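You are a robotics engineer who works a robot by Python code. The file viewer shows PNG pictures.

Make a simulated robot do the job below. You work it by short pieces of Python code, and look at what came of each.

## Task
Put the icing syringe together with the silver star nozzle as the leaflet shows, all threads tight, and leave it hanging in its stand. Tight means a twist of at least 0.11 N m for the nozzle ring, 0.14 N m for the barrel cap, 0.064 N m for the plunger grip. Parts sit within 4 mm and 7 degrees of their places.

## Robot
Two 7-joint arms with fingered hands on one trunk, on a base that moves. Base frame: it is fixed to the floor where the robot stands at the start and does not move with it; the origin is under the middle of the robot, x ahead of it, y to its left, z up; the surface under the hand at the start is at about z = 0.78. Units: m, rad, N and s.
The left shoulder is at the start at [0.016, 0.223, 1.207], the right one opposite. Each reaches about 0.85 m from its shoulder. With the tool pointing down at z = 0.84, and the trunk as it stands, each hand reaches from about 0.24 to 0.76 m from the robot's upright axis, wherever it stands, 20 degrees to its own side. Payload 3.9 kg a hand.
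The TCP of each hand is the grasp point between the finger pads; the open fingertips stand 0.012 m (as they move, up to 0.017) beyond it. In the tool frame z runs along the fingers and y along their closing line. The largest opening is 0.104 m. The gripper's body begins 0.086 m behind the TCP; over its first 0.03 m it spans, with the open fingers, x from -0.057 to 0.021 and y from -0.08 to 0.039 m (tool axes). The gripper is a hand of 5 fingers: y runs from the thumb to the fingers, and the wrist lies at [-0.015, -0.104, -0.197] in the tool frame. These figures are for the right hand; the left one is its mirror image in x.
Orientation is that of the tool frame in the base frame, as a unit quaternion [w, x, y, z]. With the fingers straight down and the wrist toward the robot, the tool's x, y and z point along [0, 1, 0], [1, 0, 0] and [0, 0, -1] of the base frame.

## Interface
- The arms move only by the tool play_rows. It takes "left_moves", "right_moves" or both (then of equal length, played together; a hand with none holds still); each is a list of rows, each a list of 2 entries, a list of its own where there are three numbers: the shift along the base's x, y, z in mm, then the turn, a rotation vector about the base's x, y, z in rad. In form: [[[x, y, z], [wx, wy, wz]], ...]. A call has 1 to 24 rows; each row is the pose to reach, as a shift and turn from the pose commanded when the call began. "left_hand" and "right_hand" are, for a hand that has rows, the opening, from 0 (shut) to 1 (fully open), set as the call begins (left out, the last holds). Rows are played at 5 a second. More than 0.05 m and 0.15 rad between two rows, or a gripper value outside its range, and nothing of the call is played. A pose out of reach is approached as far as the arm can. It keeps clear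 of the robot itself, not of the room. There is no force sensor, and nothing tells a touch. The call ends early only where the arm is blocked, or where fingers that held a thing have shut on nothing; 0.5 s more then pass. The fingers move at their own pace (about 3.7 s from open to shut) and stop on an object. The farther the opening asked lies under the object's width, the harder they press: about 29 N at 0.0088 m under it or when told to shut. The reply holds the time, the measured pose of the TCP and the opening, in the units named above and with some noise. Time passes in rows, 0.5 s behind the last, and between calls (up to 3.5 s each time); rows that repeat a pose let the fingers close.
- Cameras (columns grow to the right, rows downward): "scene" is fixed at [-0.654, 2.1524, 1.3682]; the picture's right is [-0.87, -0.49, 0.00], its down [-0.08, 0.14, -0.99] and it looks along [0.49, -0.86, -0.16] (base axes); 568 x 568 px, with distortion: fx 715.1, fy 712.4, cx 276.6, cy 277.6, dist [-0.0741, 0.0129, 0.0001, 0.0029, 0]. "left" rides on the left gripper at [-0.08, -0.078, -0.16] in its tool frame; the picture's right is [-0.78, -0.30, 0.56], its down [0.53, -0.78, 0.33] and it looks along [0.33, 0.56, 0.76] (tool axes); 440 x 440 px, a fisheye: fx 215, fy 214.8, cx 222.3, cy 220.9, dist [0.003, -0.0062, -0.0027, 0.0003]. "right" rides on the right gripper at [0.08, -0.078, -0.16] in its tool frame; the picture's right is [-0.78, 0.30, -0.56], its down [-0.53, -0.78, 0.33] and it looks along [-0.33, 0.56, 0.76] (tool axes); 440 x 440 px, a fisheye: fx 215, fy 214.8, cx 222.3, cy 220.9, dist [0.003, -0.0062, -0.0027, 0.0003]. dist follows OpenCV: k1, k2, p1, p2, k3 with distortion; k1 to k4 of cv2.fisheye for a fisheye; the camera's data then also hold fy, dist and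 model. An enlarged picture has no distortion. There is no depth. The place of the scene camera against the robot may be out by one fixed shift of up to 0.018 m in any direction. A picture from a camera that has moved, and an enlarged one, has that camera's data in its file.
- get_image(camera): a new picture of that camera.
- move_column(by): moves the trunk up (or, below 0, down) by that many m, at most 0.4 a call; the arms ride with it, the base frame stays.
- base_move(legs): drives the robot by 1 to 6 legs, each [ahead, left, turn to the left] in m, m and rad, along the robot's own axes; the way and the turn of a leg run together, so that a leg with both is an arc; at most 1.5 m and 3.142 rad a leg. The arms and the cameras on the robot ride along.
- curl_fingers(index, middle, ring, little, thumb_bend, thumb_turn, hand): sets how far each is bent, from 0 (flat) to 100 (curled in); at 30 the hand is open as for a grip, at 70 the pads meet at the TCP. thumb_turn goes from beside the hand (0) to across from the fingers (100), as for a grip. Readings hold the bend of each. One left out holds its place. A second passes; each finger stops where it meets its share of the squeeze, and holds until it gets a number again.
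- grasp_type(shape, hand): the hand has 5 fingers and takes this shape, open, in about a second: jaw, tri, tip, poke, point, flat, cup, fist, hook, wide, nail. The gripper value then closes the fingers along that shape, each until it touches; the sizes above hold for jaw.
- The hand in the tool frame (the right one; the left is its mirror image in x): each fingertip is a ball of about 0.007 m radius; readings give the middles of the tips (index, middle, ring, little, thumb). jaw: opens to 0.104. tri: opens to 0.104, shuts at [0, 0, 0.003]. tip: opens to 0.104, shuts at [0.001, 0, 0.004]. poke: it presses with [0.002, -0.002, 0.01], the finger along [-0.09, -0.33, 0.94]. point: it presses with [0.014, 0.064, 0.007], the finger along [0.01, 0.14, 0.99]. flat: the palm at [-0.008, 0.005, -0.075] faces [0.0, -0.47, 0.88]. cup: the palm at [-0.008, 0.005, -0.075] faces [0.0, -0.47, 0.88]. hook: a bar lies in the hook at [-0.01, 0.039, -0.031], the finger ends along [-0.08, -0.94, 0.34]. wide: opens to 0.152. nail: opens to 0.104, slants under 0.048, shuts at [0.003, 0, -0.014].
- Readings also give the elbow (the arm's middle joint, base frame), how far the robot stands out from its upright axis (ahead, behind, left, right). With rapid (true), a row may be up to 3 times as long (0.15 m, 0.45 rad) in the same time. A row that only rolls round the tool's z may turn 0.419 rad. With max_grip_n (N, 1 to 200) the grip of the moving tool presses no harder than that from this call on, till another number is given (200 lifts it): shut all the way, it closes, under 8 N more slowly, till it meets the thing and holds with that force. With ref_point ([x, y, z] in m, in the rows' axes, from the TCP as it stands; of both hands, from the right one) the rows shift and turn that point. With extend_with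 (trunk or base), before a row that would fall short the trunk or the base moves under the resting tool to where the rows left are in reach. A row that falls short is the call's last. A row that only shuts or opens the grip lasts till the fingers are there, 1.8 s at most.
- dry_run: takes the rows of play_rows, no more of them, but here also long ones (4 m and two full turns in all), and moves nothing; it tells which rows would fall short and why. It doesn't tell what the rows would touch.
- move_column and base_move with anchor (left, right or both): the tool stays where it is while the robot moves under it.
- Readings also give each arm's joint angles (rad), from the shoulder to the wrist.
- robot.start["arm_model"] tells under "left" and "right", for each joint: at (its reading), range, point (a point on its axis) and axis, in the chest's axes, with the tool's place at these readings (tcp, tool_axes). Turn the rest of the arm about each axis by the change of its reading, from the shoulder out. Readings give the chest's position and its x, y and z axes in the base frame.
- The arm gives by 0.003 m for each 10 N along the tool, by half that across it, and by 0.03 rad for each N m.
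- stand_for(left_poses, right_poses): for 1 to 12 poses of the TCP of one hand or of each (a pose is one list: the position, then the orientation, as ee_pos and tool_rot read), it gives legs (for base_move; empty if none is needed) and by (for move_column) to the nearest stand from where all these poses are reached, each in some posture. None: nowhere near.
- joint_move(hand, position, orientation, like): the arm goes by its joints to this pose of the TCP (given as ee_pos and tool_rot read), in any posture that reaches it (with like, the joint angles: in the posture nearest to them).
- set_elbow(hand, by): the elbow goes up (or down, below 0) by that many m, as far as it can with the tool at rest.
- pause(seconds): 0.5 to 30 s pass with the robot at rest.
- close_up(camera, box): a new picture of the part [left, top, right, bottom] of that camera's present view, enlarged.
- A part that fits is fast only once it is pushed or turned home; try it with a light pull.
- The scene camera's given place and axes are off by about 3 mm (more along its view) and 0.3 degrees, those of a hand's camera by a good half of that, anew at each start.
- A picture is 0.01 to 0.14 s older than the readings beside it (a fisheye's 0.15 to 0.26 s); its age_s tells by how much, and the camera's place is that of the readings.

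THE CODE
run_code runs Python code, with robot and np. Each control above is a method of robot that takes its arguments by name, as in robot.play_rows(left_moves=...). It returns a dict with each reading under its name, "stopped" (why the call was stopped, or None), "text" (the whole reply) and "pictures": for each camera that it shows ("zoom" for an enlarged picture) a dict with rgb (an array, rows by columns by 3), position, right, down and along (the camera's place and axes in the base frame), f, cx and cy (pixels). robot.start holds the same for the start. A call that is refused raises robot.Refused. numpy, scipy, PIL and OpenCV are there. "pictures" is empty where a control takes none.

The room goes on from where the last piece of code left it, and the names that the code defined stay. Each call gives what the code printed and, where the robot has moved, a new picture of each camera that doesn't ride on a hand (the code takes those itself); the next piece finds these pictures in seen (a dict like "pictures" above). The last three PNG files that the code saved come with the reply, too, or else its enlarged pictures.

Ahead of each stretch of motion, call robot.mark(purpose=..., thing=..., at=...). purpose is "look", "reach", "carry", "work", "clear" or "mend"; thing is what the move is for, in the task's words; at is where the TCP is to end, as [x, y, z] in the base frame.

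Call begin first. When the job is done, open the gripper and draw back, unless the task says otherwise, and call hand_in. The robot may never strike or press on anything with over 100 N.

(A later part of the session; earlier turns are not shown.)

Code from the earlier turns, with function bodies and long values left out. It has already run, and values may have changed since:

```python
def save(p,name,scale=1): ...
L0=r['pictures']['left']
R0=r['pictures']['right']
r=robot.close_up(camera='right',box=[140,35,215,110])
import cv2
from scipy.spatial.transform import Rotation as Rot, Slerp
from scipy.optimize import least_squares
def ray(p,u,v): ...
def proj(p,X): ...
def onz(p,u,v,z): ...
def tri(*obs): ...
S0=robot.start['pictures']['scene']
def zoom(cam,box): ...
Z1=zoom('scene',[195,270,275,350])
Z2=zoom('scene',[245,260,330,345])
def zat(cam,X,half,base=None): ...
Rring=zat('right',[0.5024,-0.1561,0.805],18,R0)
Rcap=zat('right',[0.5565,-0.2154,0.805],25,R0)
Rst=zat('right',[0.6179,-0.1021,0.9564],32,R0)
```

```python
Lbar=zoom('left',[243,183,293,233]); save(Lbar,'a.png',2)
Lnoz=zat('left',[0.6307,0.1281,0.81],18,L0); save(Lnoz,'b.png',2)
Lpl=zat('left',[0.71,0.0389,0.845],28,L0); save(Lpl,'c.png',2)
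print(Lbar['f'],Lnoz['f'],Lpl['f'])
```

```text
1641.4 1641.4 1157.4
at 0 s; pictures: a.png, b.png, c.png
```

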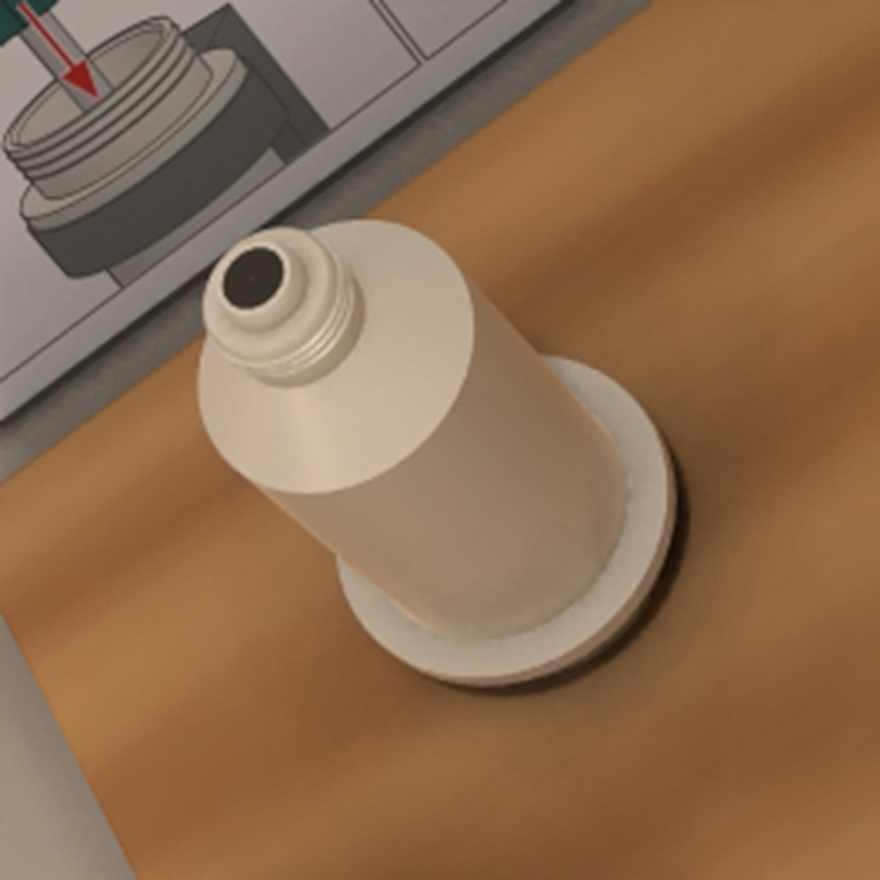

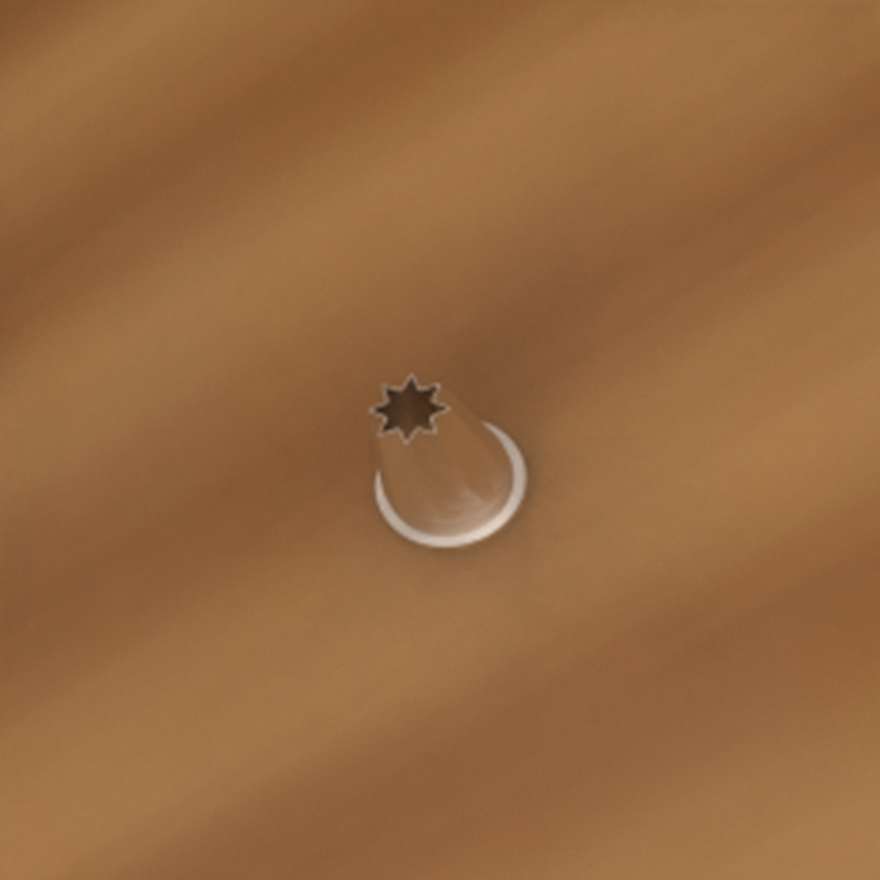

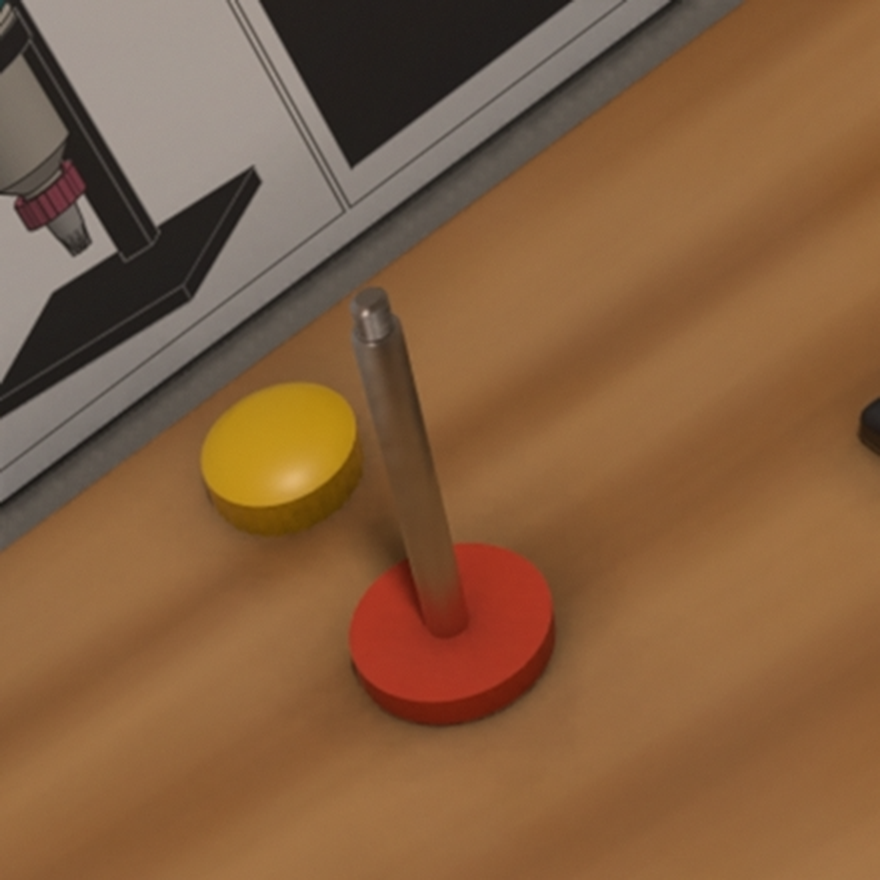

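```python
Rbar=zoom('right',[0,60,90,150]); save(Rbar,'a.png',2)
Rpl=zoom('right',[35,90,95,150]); save(Rpl,'b.png',2)
Lst=zat('left',[0.6179,-0.1021,0.9564],28,L0); save(Lst,'c.png',2)
```

```text
at 0 s; pictures: a.png, b.png, c.png
```

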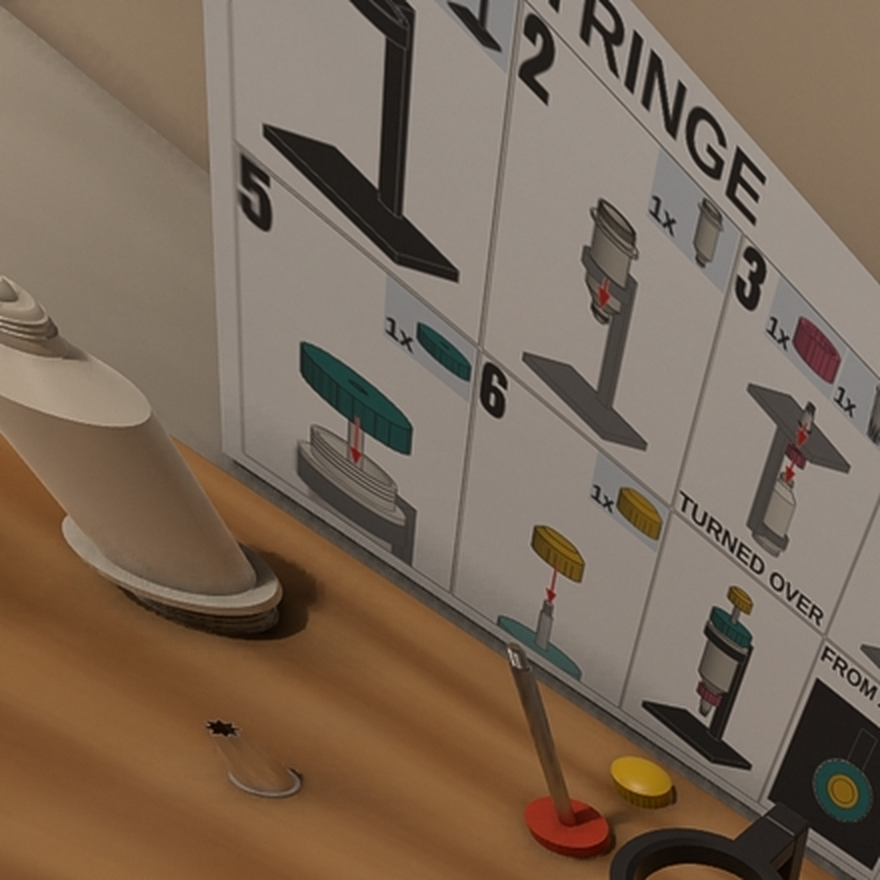

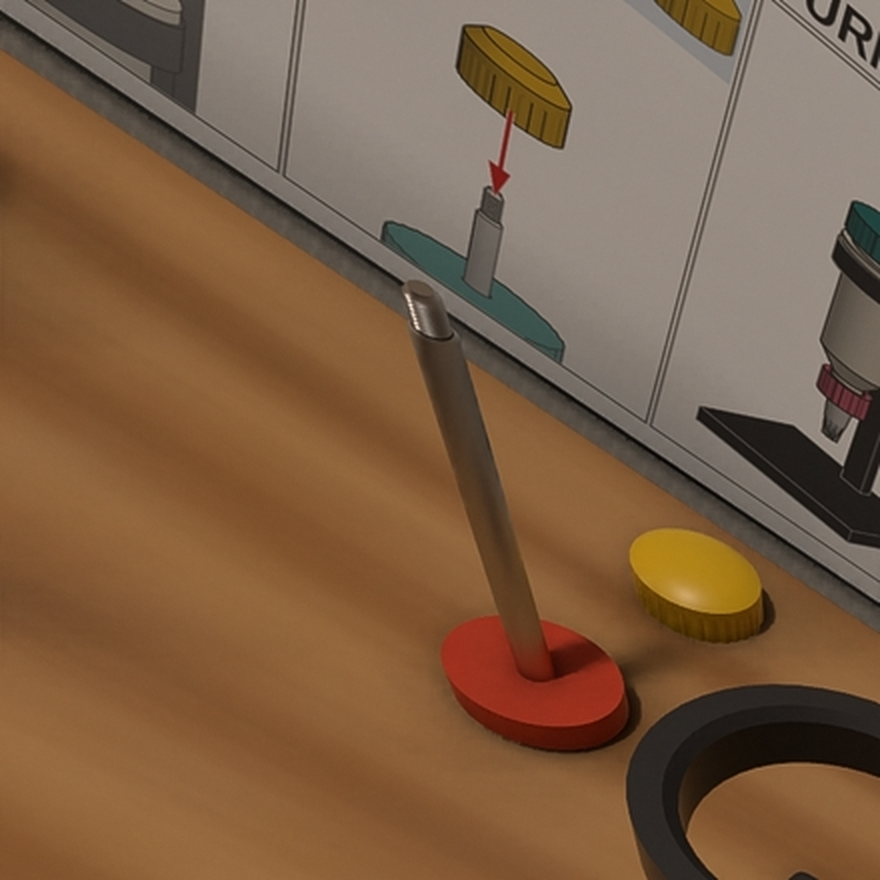

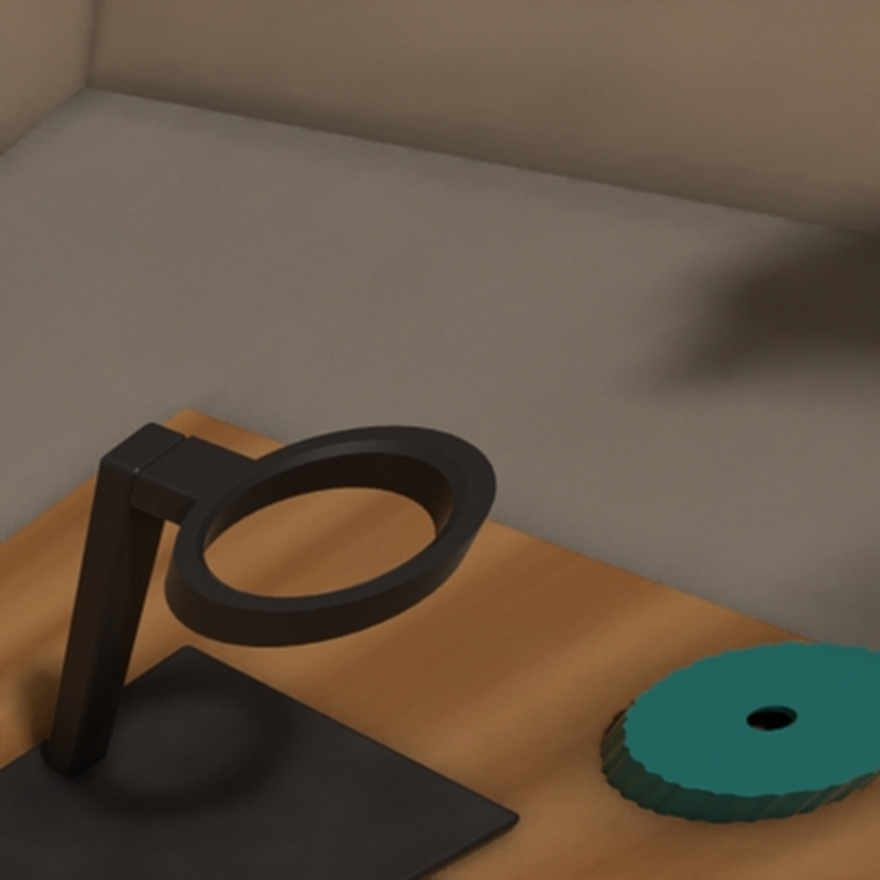

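```python
Lrc=zoom('left',[390,155,440,205]); save(Lrc,'a.png',2)
Rnoz=zoom('right',[0,125,30,155]); save(Rnoz,'b.png',2)
Z3=zoom('scene',[195,290,235,330]); save(Z3,'c.png',2)
print(Z3['f'])
```

```text
10104.1
at 0 s; pictures: a.png, b.png, c.png
```

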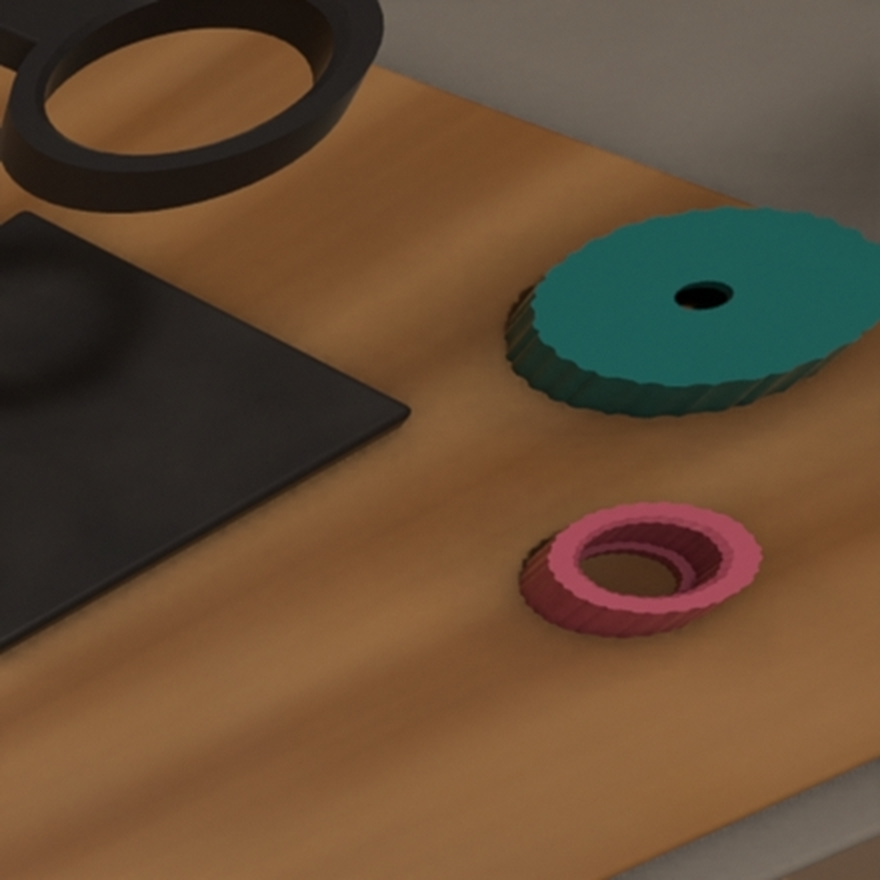

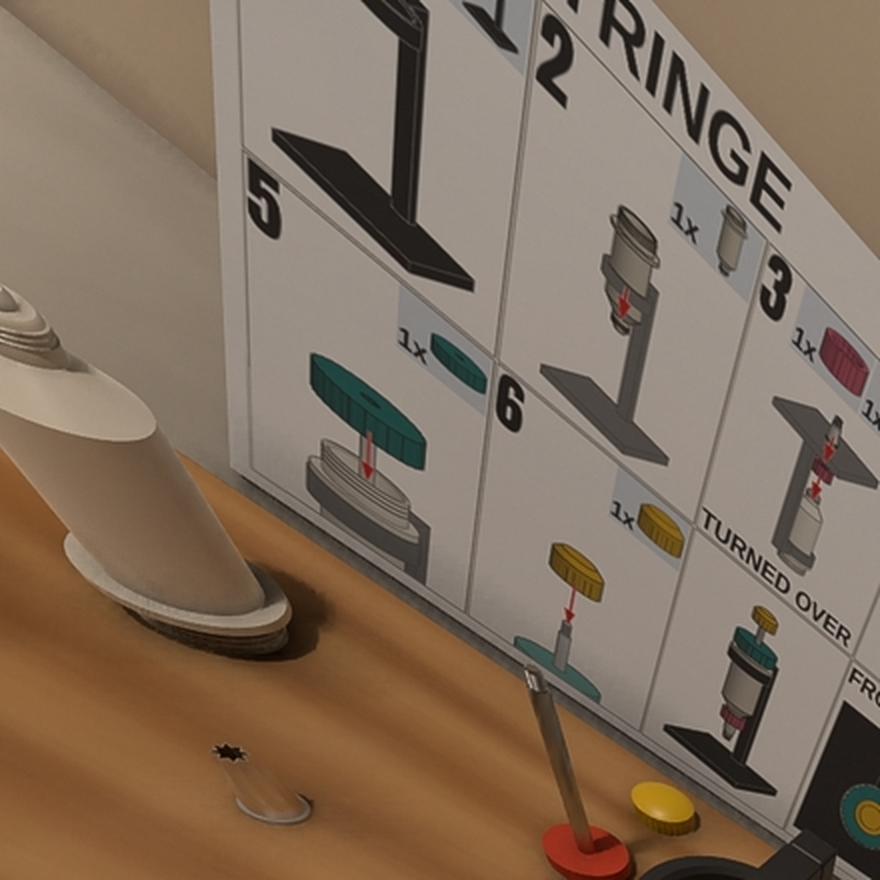

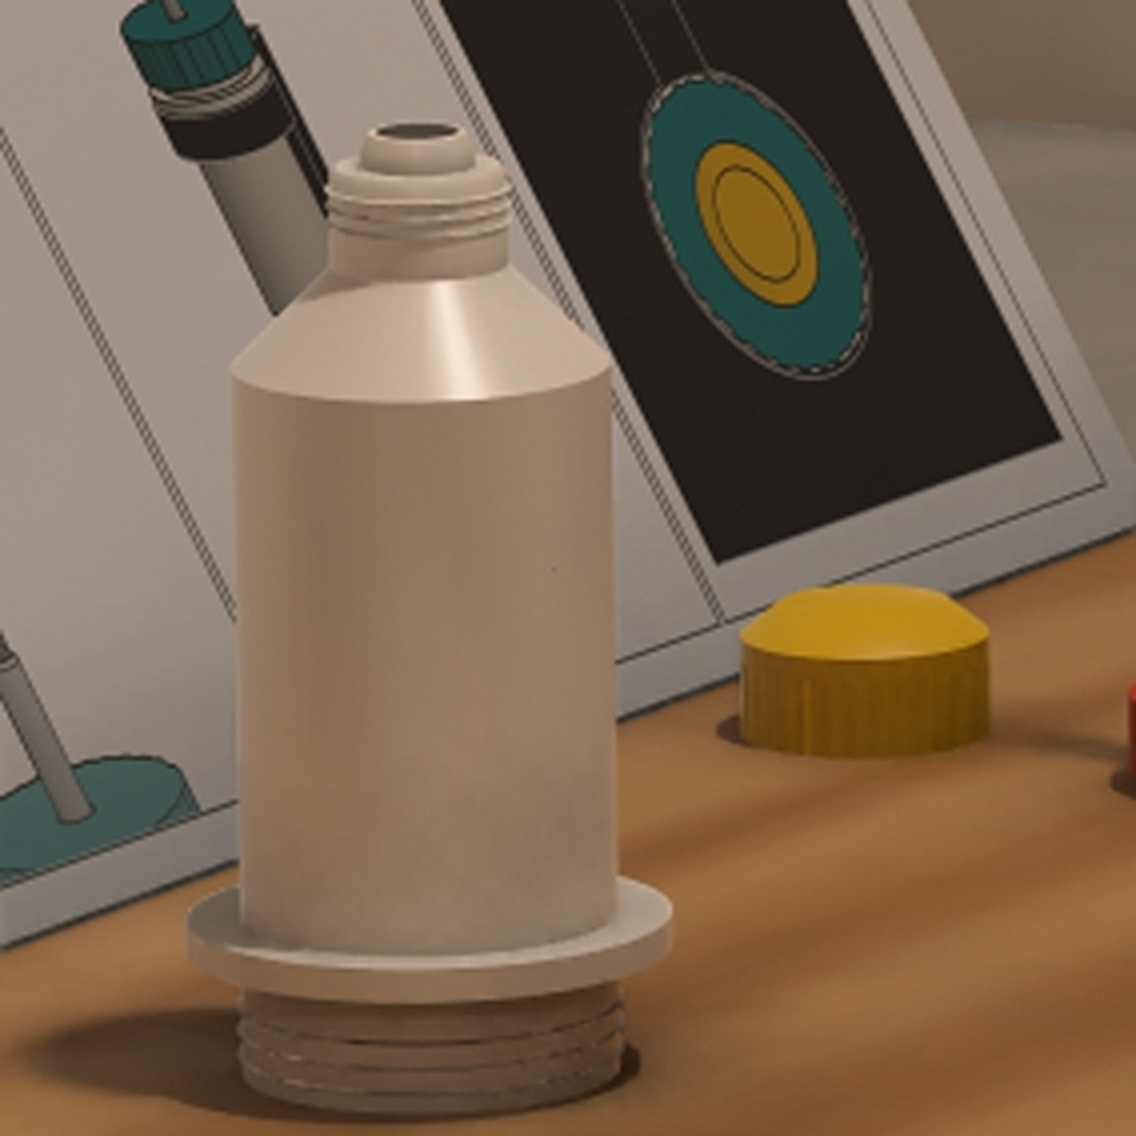

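```python
def d2(u,v,s=2): return ((u+.5)/s-.5,(v+.5)/s-.5)
OBS={'rodtip':[('L',Lpl,370,297),('R',Rpl,419,289),('S',Z1,636,193)],
'piston':[('L',Lpl,452,623),('R',Rpl,534,671),('S',Z1,639,627)],
'star':[('L',Lnoz,409.5,409),('R',Rnoz,230,752),('S',Z1,678,646)],
'bartop':[('L',Lbar,253,278),('S',Z3,417,131)],
'cap':[('R',Rcap,493,396),('L',Lrc,703.5,295),('S',Z2,835,598)],
'ring':[('R',Rring,485,409),('L',Lrc,656,558),('S',Z2,912,655)],
'stand':[('R',Rst,503,474),('L',Lst,334,518),('S',Z2,448,114)],
'grip':[('L',Lpl,279,444),('R',Rpl,696,571),('S',Z1,433,601)]}
names=list(OBS)
def adj(p,dt,dr):
    q=dict(p); R=Rot.from_rotvec(dr).as_matrix()
    q['position']=np.array(p['position'])+dt
    for k in('right','down','along'): q[k]=R@np.array(p[k])
    return q
X0=np.array([tri(*[(p,*d2(u,v)) for c,p,u,v in OBS[n]])[0] for n in names])
def res(x):
    X=x[:len(names)*3].reshape(-1,3); c=x[len(names)*3:].reshape(3,6); C=dict(zip('LRS',c)); r=[]
    for n,Xi in zip(names,X):
        for cc,p,u,v in OBS[n]:
            o,d=ray(adj(p,C[cc][:3],C[cc][3:]),*d2(u,v)); e=(Xi-o)-d*((Xi-o)@d); r+=list(e/0.0004)
    r+=list(C['L'][:3]/.0015)+list(C['L'][3:]/.003)+list(C['R'][:3]/.0015)+list(C['R'][3:]/.003)+list(C['S'][:3]/.012)+list(C['S'][3:]/.005)
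    return np.array(r)
s=least_squares(res,np.r_[X0.ravel(),np.zeros(18)])
P=dict(zip(names,s.x[:len(names)*3].reshape(-1,3))); CC=dict(zip('LRS',s.x[len(names)*3:].reshape(3,6)))
for n in names: print(n,P[n])
print(CC, s.cost)
def side(p,X,pts):
    q=adj(p,CC['S'][:3],CC['S'][3:]); n=X-q['position']; n[2]=0; n/=np.linalg.norm(n); t=np.array([n[1],-n[0],0])
    for nm,u1,u2,v in pts:
        o=[]
        for u in(u1,u2):
            a,d=ray(q,*d2(u,v)); o.append(a+d*((X-a)@n)/(d@n))
        print('  %-12s dia %.1f z %.4f off %.1f'%(nm,np.linalg.norm(o[0]-o[1])*1e3,(o[0][2]+o[1][2])/2,((o[0]+o[1])/2-X)@t*1e3))
print('barrel'); side(Z3,P['bartop'],[('top',367,468,131),('spig',359,476,163),('neckt',329,508,175),('thread',325,513,195),('neckb',329,509,264),('should',231,611,368),('body',240,617,918),('flange t',187,673,915),('flange b',188,673,950),('thr',237,625,1030),('bottom',241,621,1072)])
print('noz'); side(Z1,P['star'],[('top',656,700,646),('base',641,715,768),('fl',636,721,770),('bot',636,721,775)])
print('pl'); side(Z1,P['rodtip'],[('top',625,647,193),('sh',621,651,228),('rodb',624,655,627),('pt',565,714,627),('pb',566,714,672)])
print('grip'); side(Z3,P['grip'],[('top',795,935,597),('rim',740,990,634),('bot',741,991,733)])
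print('cap'); side(Z2,P['cap'],[('top',735,935,598),('hole',819,851,598),('bot',735,935,649)])
print('ring'); side(Z2,P['ring'],[('top',852,972,655),('bot',853,971,708)])
print('stand'); side(Z2,P['stand'],[('top',340,557,114),('in',361,537,114),('bot',340,557,164)])
R0a=adj(R0,CC['R'][:3],CC['R'][3:]); L0a=adj(L0,CC['L'][:3],CC['L'][3:])
print('board',[onz(L0a,*d2(*q),.795) for q in[(478,425),(588,650),(760,217)]],[onz(R0a,*d2(*q),.795) for q in[(372,365),(236,676)]])
print('table',[onz(L0a,*d2(*q),.783) for q in[(387,739),(600,662)]],[onz(R0a,*d2(*q),.783) for q in[(367,731),(492,322),(100,620)]])
print('base',[onz(L0a,*d2(*q),.25) for q in[(720,730),(745,650),(800,607),(860,605)]],[onz(R0a,*d2(*q),.25) for q in[(20,615),(100,660),(145,740)]])
print('leaflet',tri((L0a,*d2(581,82)),(R0a,*d2(447,82))),tri((L0a,*d2(695,253)),(R0a,*d2(289,294))),onz(L0a,*d2(341,263),1.03))
print('post',tri((adj(Lst,CC['L'][:3],CC['L'][3:]),*d2(143,448)),(adj(Rst,CC['R'][:3],CC['R'][3:]),*d2(775,253))))
r=robot.get_image(camera='left'); print({k:v for k,v in r.items() if k not in('pictures',)})
```

```text
rodtip [0.6957 0.0399 0.9202]
piston [0.6957 0.04   0.8083]
star [0.6285 0.129  0.8283]
bartop [0.7005 0.2199 0.9104]
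cap [ 0.5559 -0.2159  0.8101]
ring [ 0.5013 -0.1566  0.8103]
stand [ 0.6158 -0.1007  0.9614]
grip [0.7577 0.0411 0.8091]
{'L': array([ 0.0012,  0.0006, -0.0004, -0.002 ,  0.001 ,  0.0014]), 'R': array([-0.0013, -0.0006,  0.0005,  0.0021, -0.0002,  0.0008]), 'S': array([ 0.0016, -0.0016, -0.0072,  0.0051, -0.0021, -0.0005])} 8.58044023882363
barrel
  top          dia 11.9 z 0.9103 off 0.1
  spig         dia 13.8 z 0.9065 off 0.0
  neckt        dia 21.1 z 0.9050 off 0.1
  thread       dia 22.1 z 0.9026 off 0.1
  neckb        dia 21.2 z 0.8943 off -0.1
  should       dia 44.8 z 0.8818 off -0.1
  body         dia 44.7 z 0.8150 off -0.5
  flange t     dia 57.6 z 0.8154 off -0.3
  flange b     dia 57.5 z 0.8111 off -0.3
  thr          dia 46.0 z 0.8013 off -0.5
  bottom       dia 45.1 z 0.7962 off -0.6
noz
  top          dia 10.6 z 0.8282 off 0.3
  base         dia 17.9 z 0.7979 off -0.1
  fl           dia 20.6 z 0.7974 off 0.0
  bot          dia 20.6 z 0.7962 off -0.0
pl
  top          dia 5.5 z 0.9202 off 0.2
  sh           dia 7.5 z 0.9113 off 0.1
  rodb         dia 7.8 z 0.8085 off -0.3
  pt           dia 37.7 z 0.8085 off -0.3
  pb           dia 37.5 z 0.7969 off -0.3
grip
  top          dia 17.9 z 0.8141 off 0.2
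  rim          dia 31.9 z 0.8092 off 0.1
  bot          dia 32.0 z 0.7963 off 0.0
cap
  top          dia 56.9 z 0.8102 off 0.4
  hole         dia 9.1 z 0.8102 off 0.4
  bot          dia 57.0 z 0.7954 off 0.4
ring
  top          dia 33.2 z 0.8103 off 0.1
  bot          dia 32.6 z 0.7953 off 0.1
stand
  top          dia 59.6 z 0.9611 off -0.4
  in           dia 48.4 z 0.9611 off -0.2
  bot          dia 59.7 z 0.9472 off -0.4
board [array([0.7763, 0.3106, 0.795 ]), array([0.4271, 0.2957, 0.795 ]), array([ 0.7986, -0.2463,  0.795 ])] [array([ 0.7976, -0.2405,  0.795 ]), array([ 0.448 , -0.2583,  0.795 ])]
table [array([0.3952, 0.6405, 0.783 ]), array([0.4076, 0.2913, 0.783 ])] [array([ 0.442 , -0.3959,  0.783 ]), array([ 1.0179, -0.3659,  0.783 ]), array([ 0.4303, -0.1344,  0.783 ])]
base [array([0.1102, 0.2371, 0.25  ]), array([0.2607, 0.1173, 0.25  ]), array([ 0.2771, -0.0381,  0.25  ]), array([ 0.1899, -0.173 ,  0.25  ])] [array([0.2517, 0.1061, 0.25  ]), array([ 0.2768, -0.0874,  0.25  ]), array([ 0.1664, -0.2291,  0.25  ])]
leaflet (array([ 0.9596, -0.107 ,  1.0476]), [0.00034525843495536077, 0.0003452584349554903]) (array([ 0.8165, -0.1131,  0.7898]), [0.0011527316360816337, 0.0011527316360818733]) [0.9823 0.32   1.03  ]
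post (array([ 0.6748, -0.099 ,  0.9593]), [0.0004014182756276074, 0.0004014182756277793])
{'stopped': None, 'text': 'taken', 'taken': ''}
at 0 s; pictures: none, as the robot has not moved
```

```python
Zh=zoom('scene',[225,145,335,255]); save(Zh,'a.png',2)
Zb=zoom('scene',[290,170,530,410]); save(Zb,'b.png',2)
Zr=zoom('right',[170,170,330,345]); save(Zr,'c.png',2)
```

```text
at 0 s; pictures: a.png, b.png, c.png
```

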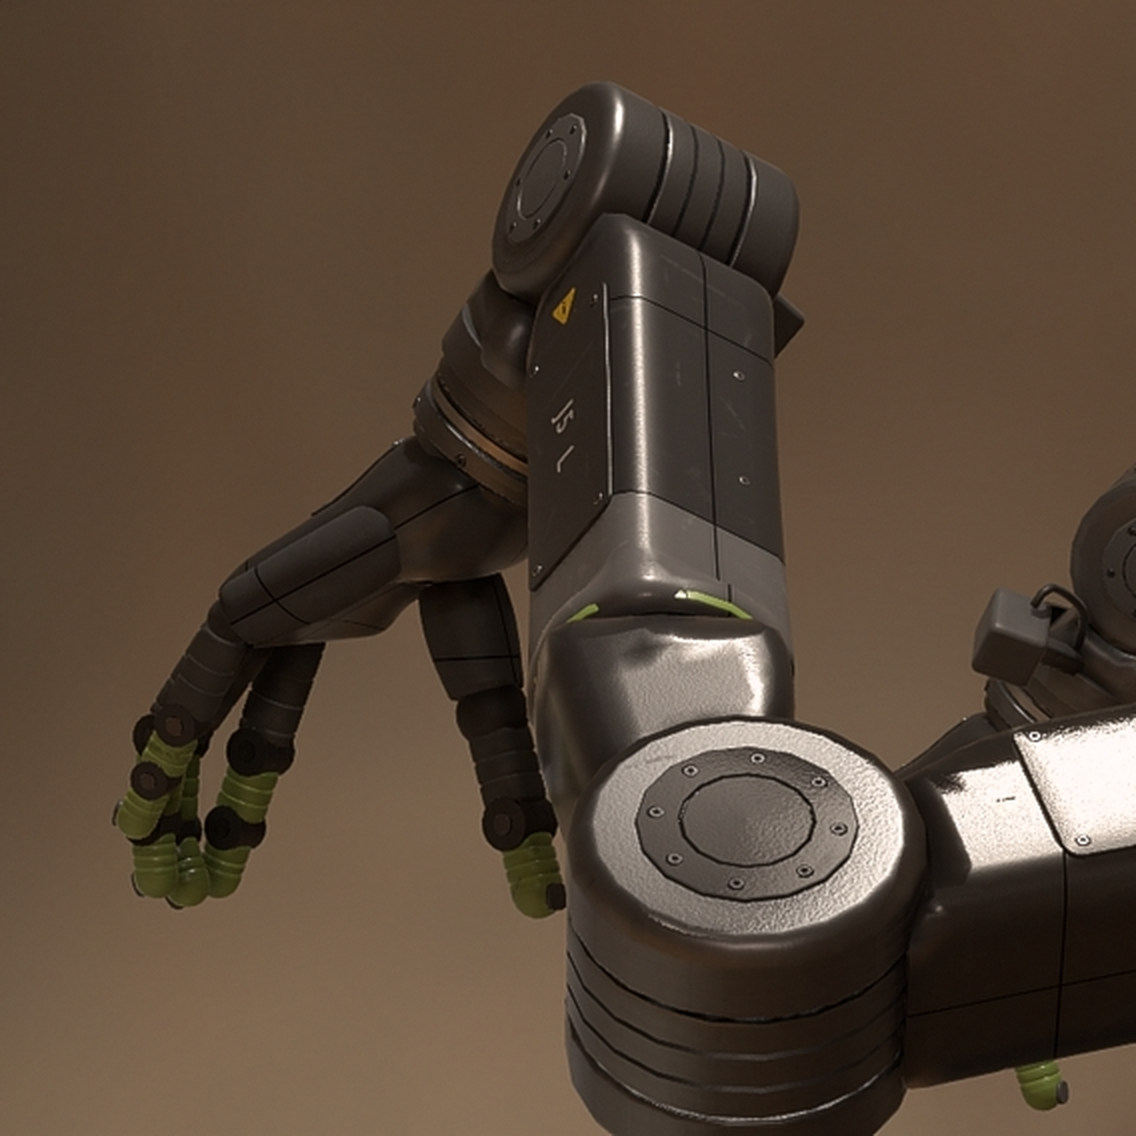

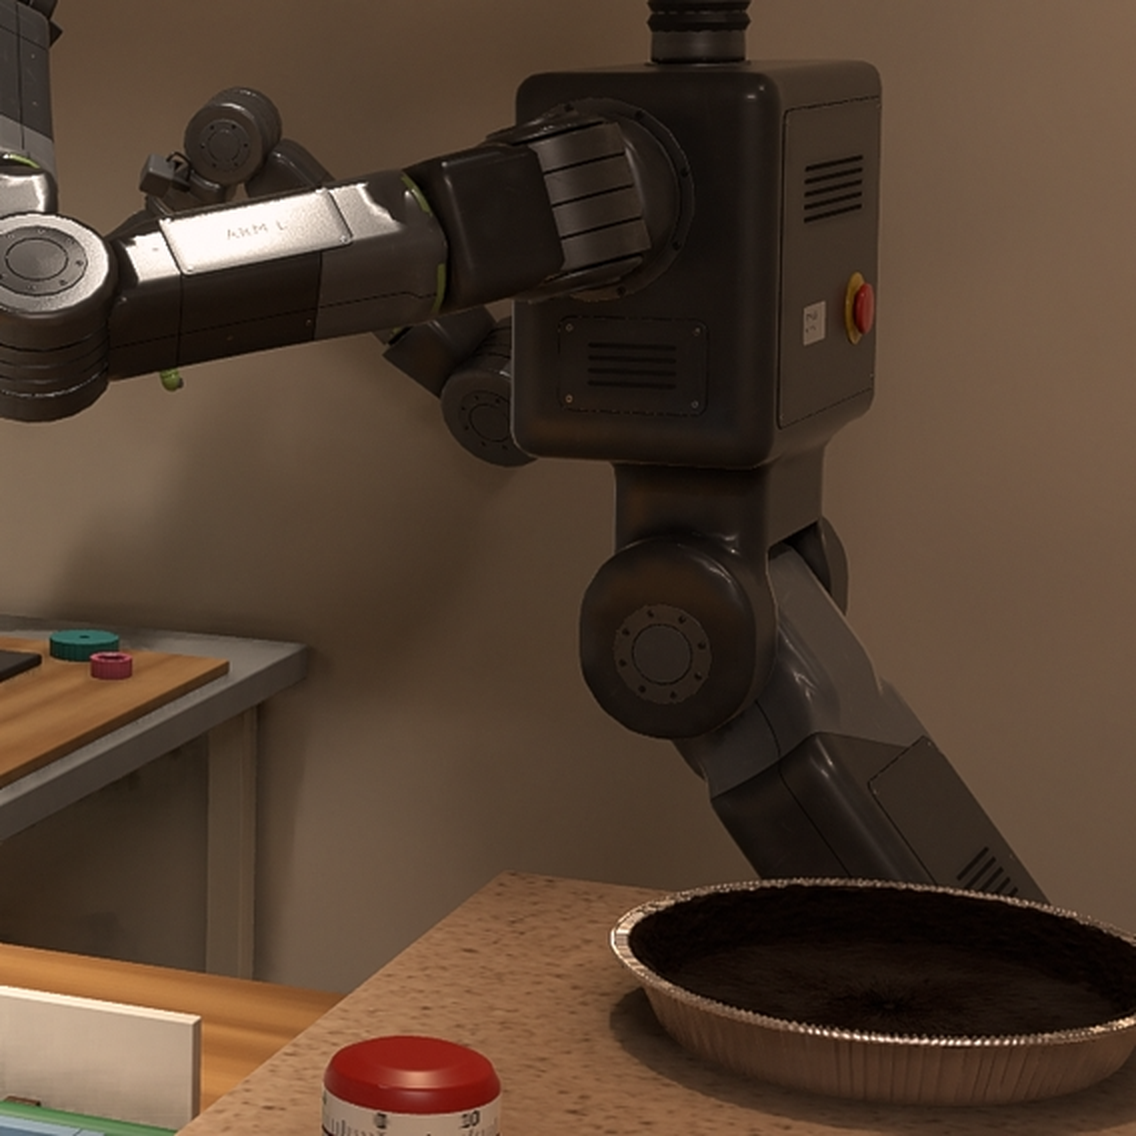

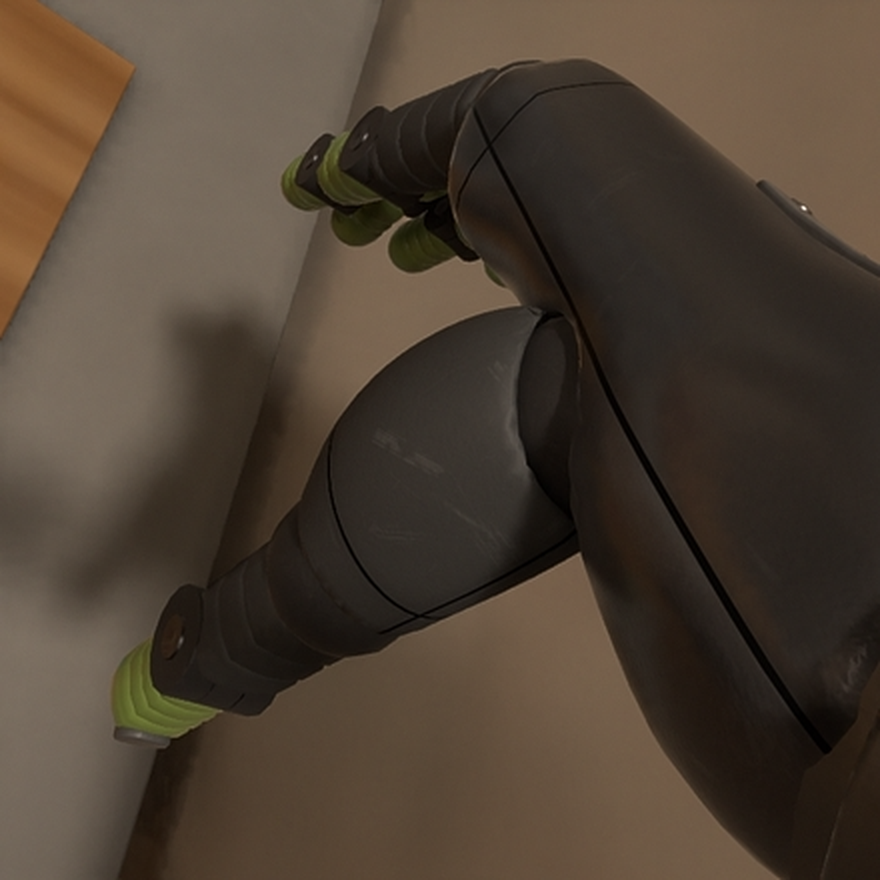

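```python
S0a=adj(S0,CC['S'][:3],CC['S'][3:])
def vline(obs):
    A=[];b=[]
    for p,u,v in obs:
        o,d=ray(p,u,v); n=np.array([d[1],-d[0]]); n/=np.linalg.norm(n); A.append(n); b.append(n@o[:2])
    A=np.array(A);b=np.array(b); x=np.linalg.lstsq(A,b,rcond=None)[0]; return x,A@x-b
print('corner',vline([(L0a,*d2(710,130)),(L0a,*d2(682,38)),(R0a,*d2(500,314)),(R0a,*d2(780,121)),(S0a,221,150),(S0a,222,280)]))
AM=robot.start['arm_model']
def q2R(q): return Rot.from_quat([q[1],q[2],q[3],q[0]]).as_matrix()
def R2q(R):
    q=Rot.from_matrix(R).as_quat(); return [float(q[3]),float(q[0]),float(q[1]),float(q[2])]
def rv(v):
    v=np.asarray(v,float); t=np.linalg.norm(v)
    if t<1e-12: return np.eye(3)
    k=v/t; K=np.array([[0,-k[2],k[1]],[k[2],0,-k[0]],[-k[1],k[0],0]]); return np.eye(3)+np.sin(t)*K+(1-np.cos(t))*K@K
def logR(R): return Rot.from_matrix(R).as_rotvec()
ARM={h:dict(at=np.array(AM[h]['at']),rg=np.array(AM[h]['range']),pt=np.array(AM[h]['point']),ax=np.array(AM[h]['axis'])/np.linalg.norm(AM[h]['axis'],axis=1)[:,None],tcp=np.array(AM[h]['tcp']),R=Rot.from_matrix(np.array(AM[h]['tool_axes']).T).as_matrix()) for h in('left','right')}
def fk(h,q,chest):
    a=ARM[h]; R=chest[1].copy(); t=np.array(chest[0],float); pts=[];axs=[]
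    for i in range(7):
        pts.append(R@a['pt'][i]+t); axs.append(R@a['ax'][i])
        Ri=rv(a['ax'][i]*(q[i]-a['at'][i])); t=t+R@(a['pt'][i]-Ri@a['pt'][i]); R=R@Ri
    return R@a['tcp']+t,R@a['R'],np.array(pts),np.array(axs)
def chest_of(r): return (np.array(r['chest position']),Rot.from_matrix(np.array(r['chest axes']).T).as_matrix())
CH0=chest_of(robot.start)
for h in('left','right'):
    p,R,pts,axs=fk(h,robot.start[h+'_joint angles'],CH0); print(p,robot.start[h+'_ee_pos'],robot.start[h+'_tool_rot'],R,pts, (pts[5]-p)@R, axs[6]@R)
    print(fk(h,np.zeros(7),(np.zeros(3),np.eye(3))))
r=robot.dry_run(left_moves=[[[200,-10,-250],[0,0,0]]]); print(r)
import time
```

```text
corner (array([ 1.0513, -0.3832]), array([-0.0028, -0.003 ,  0.008 , -0.0056, -0.0003,  0.0041]))
[0.4949 0.2307 1.1365] [0.4974, 0.2304, 1.1361] [-0.001, 0.707, 0.707, -0.001] [[ 0.0002  1.     -0.0004]
 [ 1.     -0.0002 -0.001 ]
 [-0.001  -0.0004 -1.    ]] [[0.0155 0.1537 1.2057]
 [0.0155 0.2232 1.2057]
 [0.0829 0.2918 1.1849]
 [0.2533 0.442  1.1478]
 [0.309  0.3861 1.2072]
 [0.3905 0.2459 1.3337]
 [0.4236 0.2459 1.2897]] [ 0.015  -0.1045 -0.1972] [ 0.     -0.6019 -0.7986]
(array([ 0.0041,  0.2079, -0.8499]), array([[-0.0001,  0.7996, -0.6006],
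       [ 1.    ,  0.0001,  0.0001],
       [ 0.0001, -0.6006, -0.7996]]), array([[ 0.038 ,  0.1533,  0.0006],
       [ 0.038 ,  0.2228,  0.0006],
       [ 0.0382,  0.2229, -0.0978],
       [ 0.0586,  0.2229, -0.327 ],
       [ 0.0388,  0.2229, -0.4238],
       [ 0.039 ,  0.2229, -0.6295],
       [ 0.0391,  0.2229, -0.6844]]), array([[ 0.    , -1.    , -0.0002],
       [ 1.    , -0.    ,  0.0017],
       [-0.0016, -0.0001,  1.    ],
       [ 0.0001, -1.    , -0.0001],
       [-0.0017, -0.    ,  1.    ],
       [ 0.    , -1.    , -0.0001],
       [-0.0016, -0.0001,  1.    ]]))
[ 0.564  -0.2719  1.0152] [0.5654, -0.2722, 1.0151] [-0.001, 0.707, 0.707, -0.001] [[ 0.0006  1.     -0.0016]
 [ 1.     -0.0006  0.0003]
 [ 0.0003 -0.0016 -1.    ]] [[ 0.0155 -0.1533  1.2057]
 [ 0.0155 -0.2229  1.2057]
 [ 0.0794 -0.2653  1.1443]
 [ 0.2433 -0.3601  1.0134]
 [ 0.3226 -0.3421  1.0697]
 [ 0.4598 -0.2869  1.2125]
 [ 0.4929 -0.2869  1.1685]] [-0.015  -0.1044 -0.1972] [0.0001 0.6018 0.7986]
(array([ 0.004 , -0.2082, -0.8498]), array([[-0.    ,  0.7995, -0.6006],
       [ 1.    ,  0.    ,  0.    ],
       [ 0.0001, -0.6006, -0.7995]]), array([[ 0.038 , -0.1537,  0.0006],
       [ 0.038 , -0.2233,  0.0006],
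       [ 0.0382, -0.2232, -0.0977],
       [ 0.0585, -0.2232, -0.327 ],
       [ 0.0387, -0.2231, -0.4238],
       [ 0.0389, -0.2232, -0.6294],
       [ 0.039 , -0.2232, -0.6844]]), array([[ 0.    , -1.    , -0.0002],
       [-1.    , -0.    , -0.0016],
       [ 0.0017,  0.0001, -1.    ],
       [ 0.0001, -1.    , -0.0001],
       [ 0.0016,  0.0001, -1.    ],
       [-0.    , -1.    , -0.0001],
       [ 0.0015,  0.0001, -1.    ]]))
{'stopped': None, 'text': 'every row is in reach\nleft fingertips at the last pose, as now bent (base frame): [[0.754, 0.215, 0.884], [0.755, 0.232, 0.883], [0.756, 0.249, 0.887], [0.753, 0.264, 0.906], [0.637, 0.221, 0.885]]', 'every row is in reach': '', 'left fingertips at the last pose, as now bent (base frame)': [[0.754, 0.215, 0.884], [0.755, 0.232, 0.883], [0.756, 0.249, 0.887], [0.753, 0.264, 0.906], [0.637, 0.221, 0.885]], 'pictures': {}}
at 0 s; pictures: scene
```

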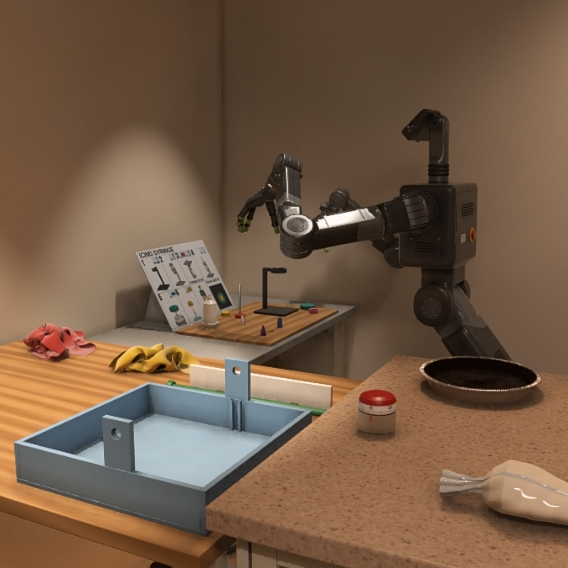

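```python
Rw=zoom('right',[70,330,170,430]); save(Rw,'a.png',2)
Lw=zoom('left',[170,290,320,440]); save(Lw,'b.png',2)
Sw=zoom('scene',[230,280,430,400]); save(Sw,'c.png',2)
print([onz(R0a,*d2(*q),0) for q in[(236,700),(222,760),(197,845)]])
```

```text
[array([ 0.3009, -0.419 ,  0.    ]), array([ 0.1204, -0.4423,  0.    ]), array([-0.1839, -0.4555,  0.    ])]
at 0 s; pictures: a.png, b.png, c.png
```

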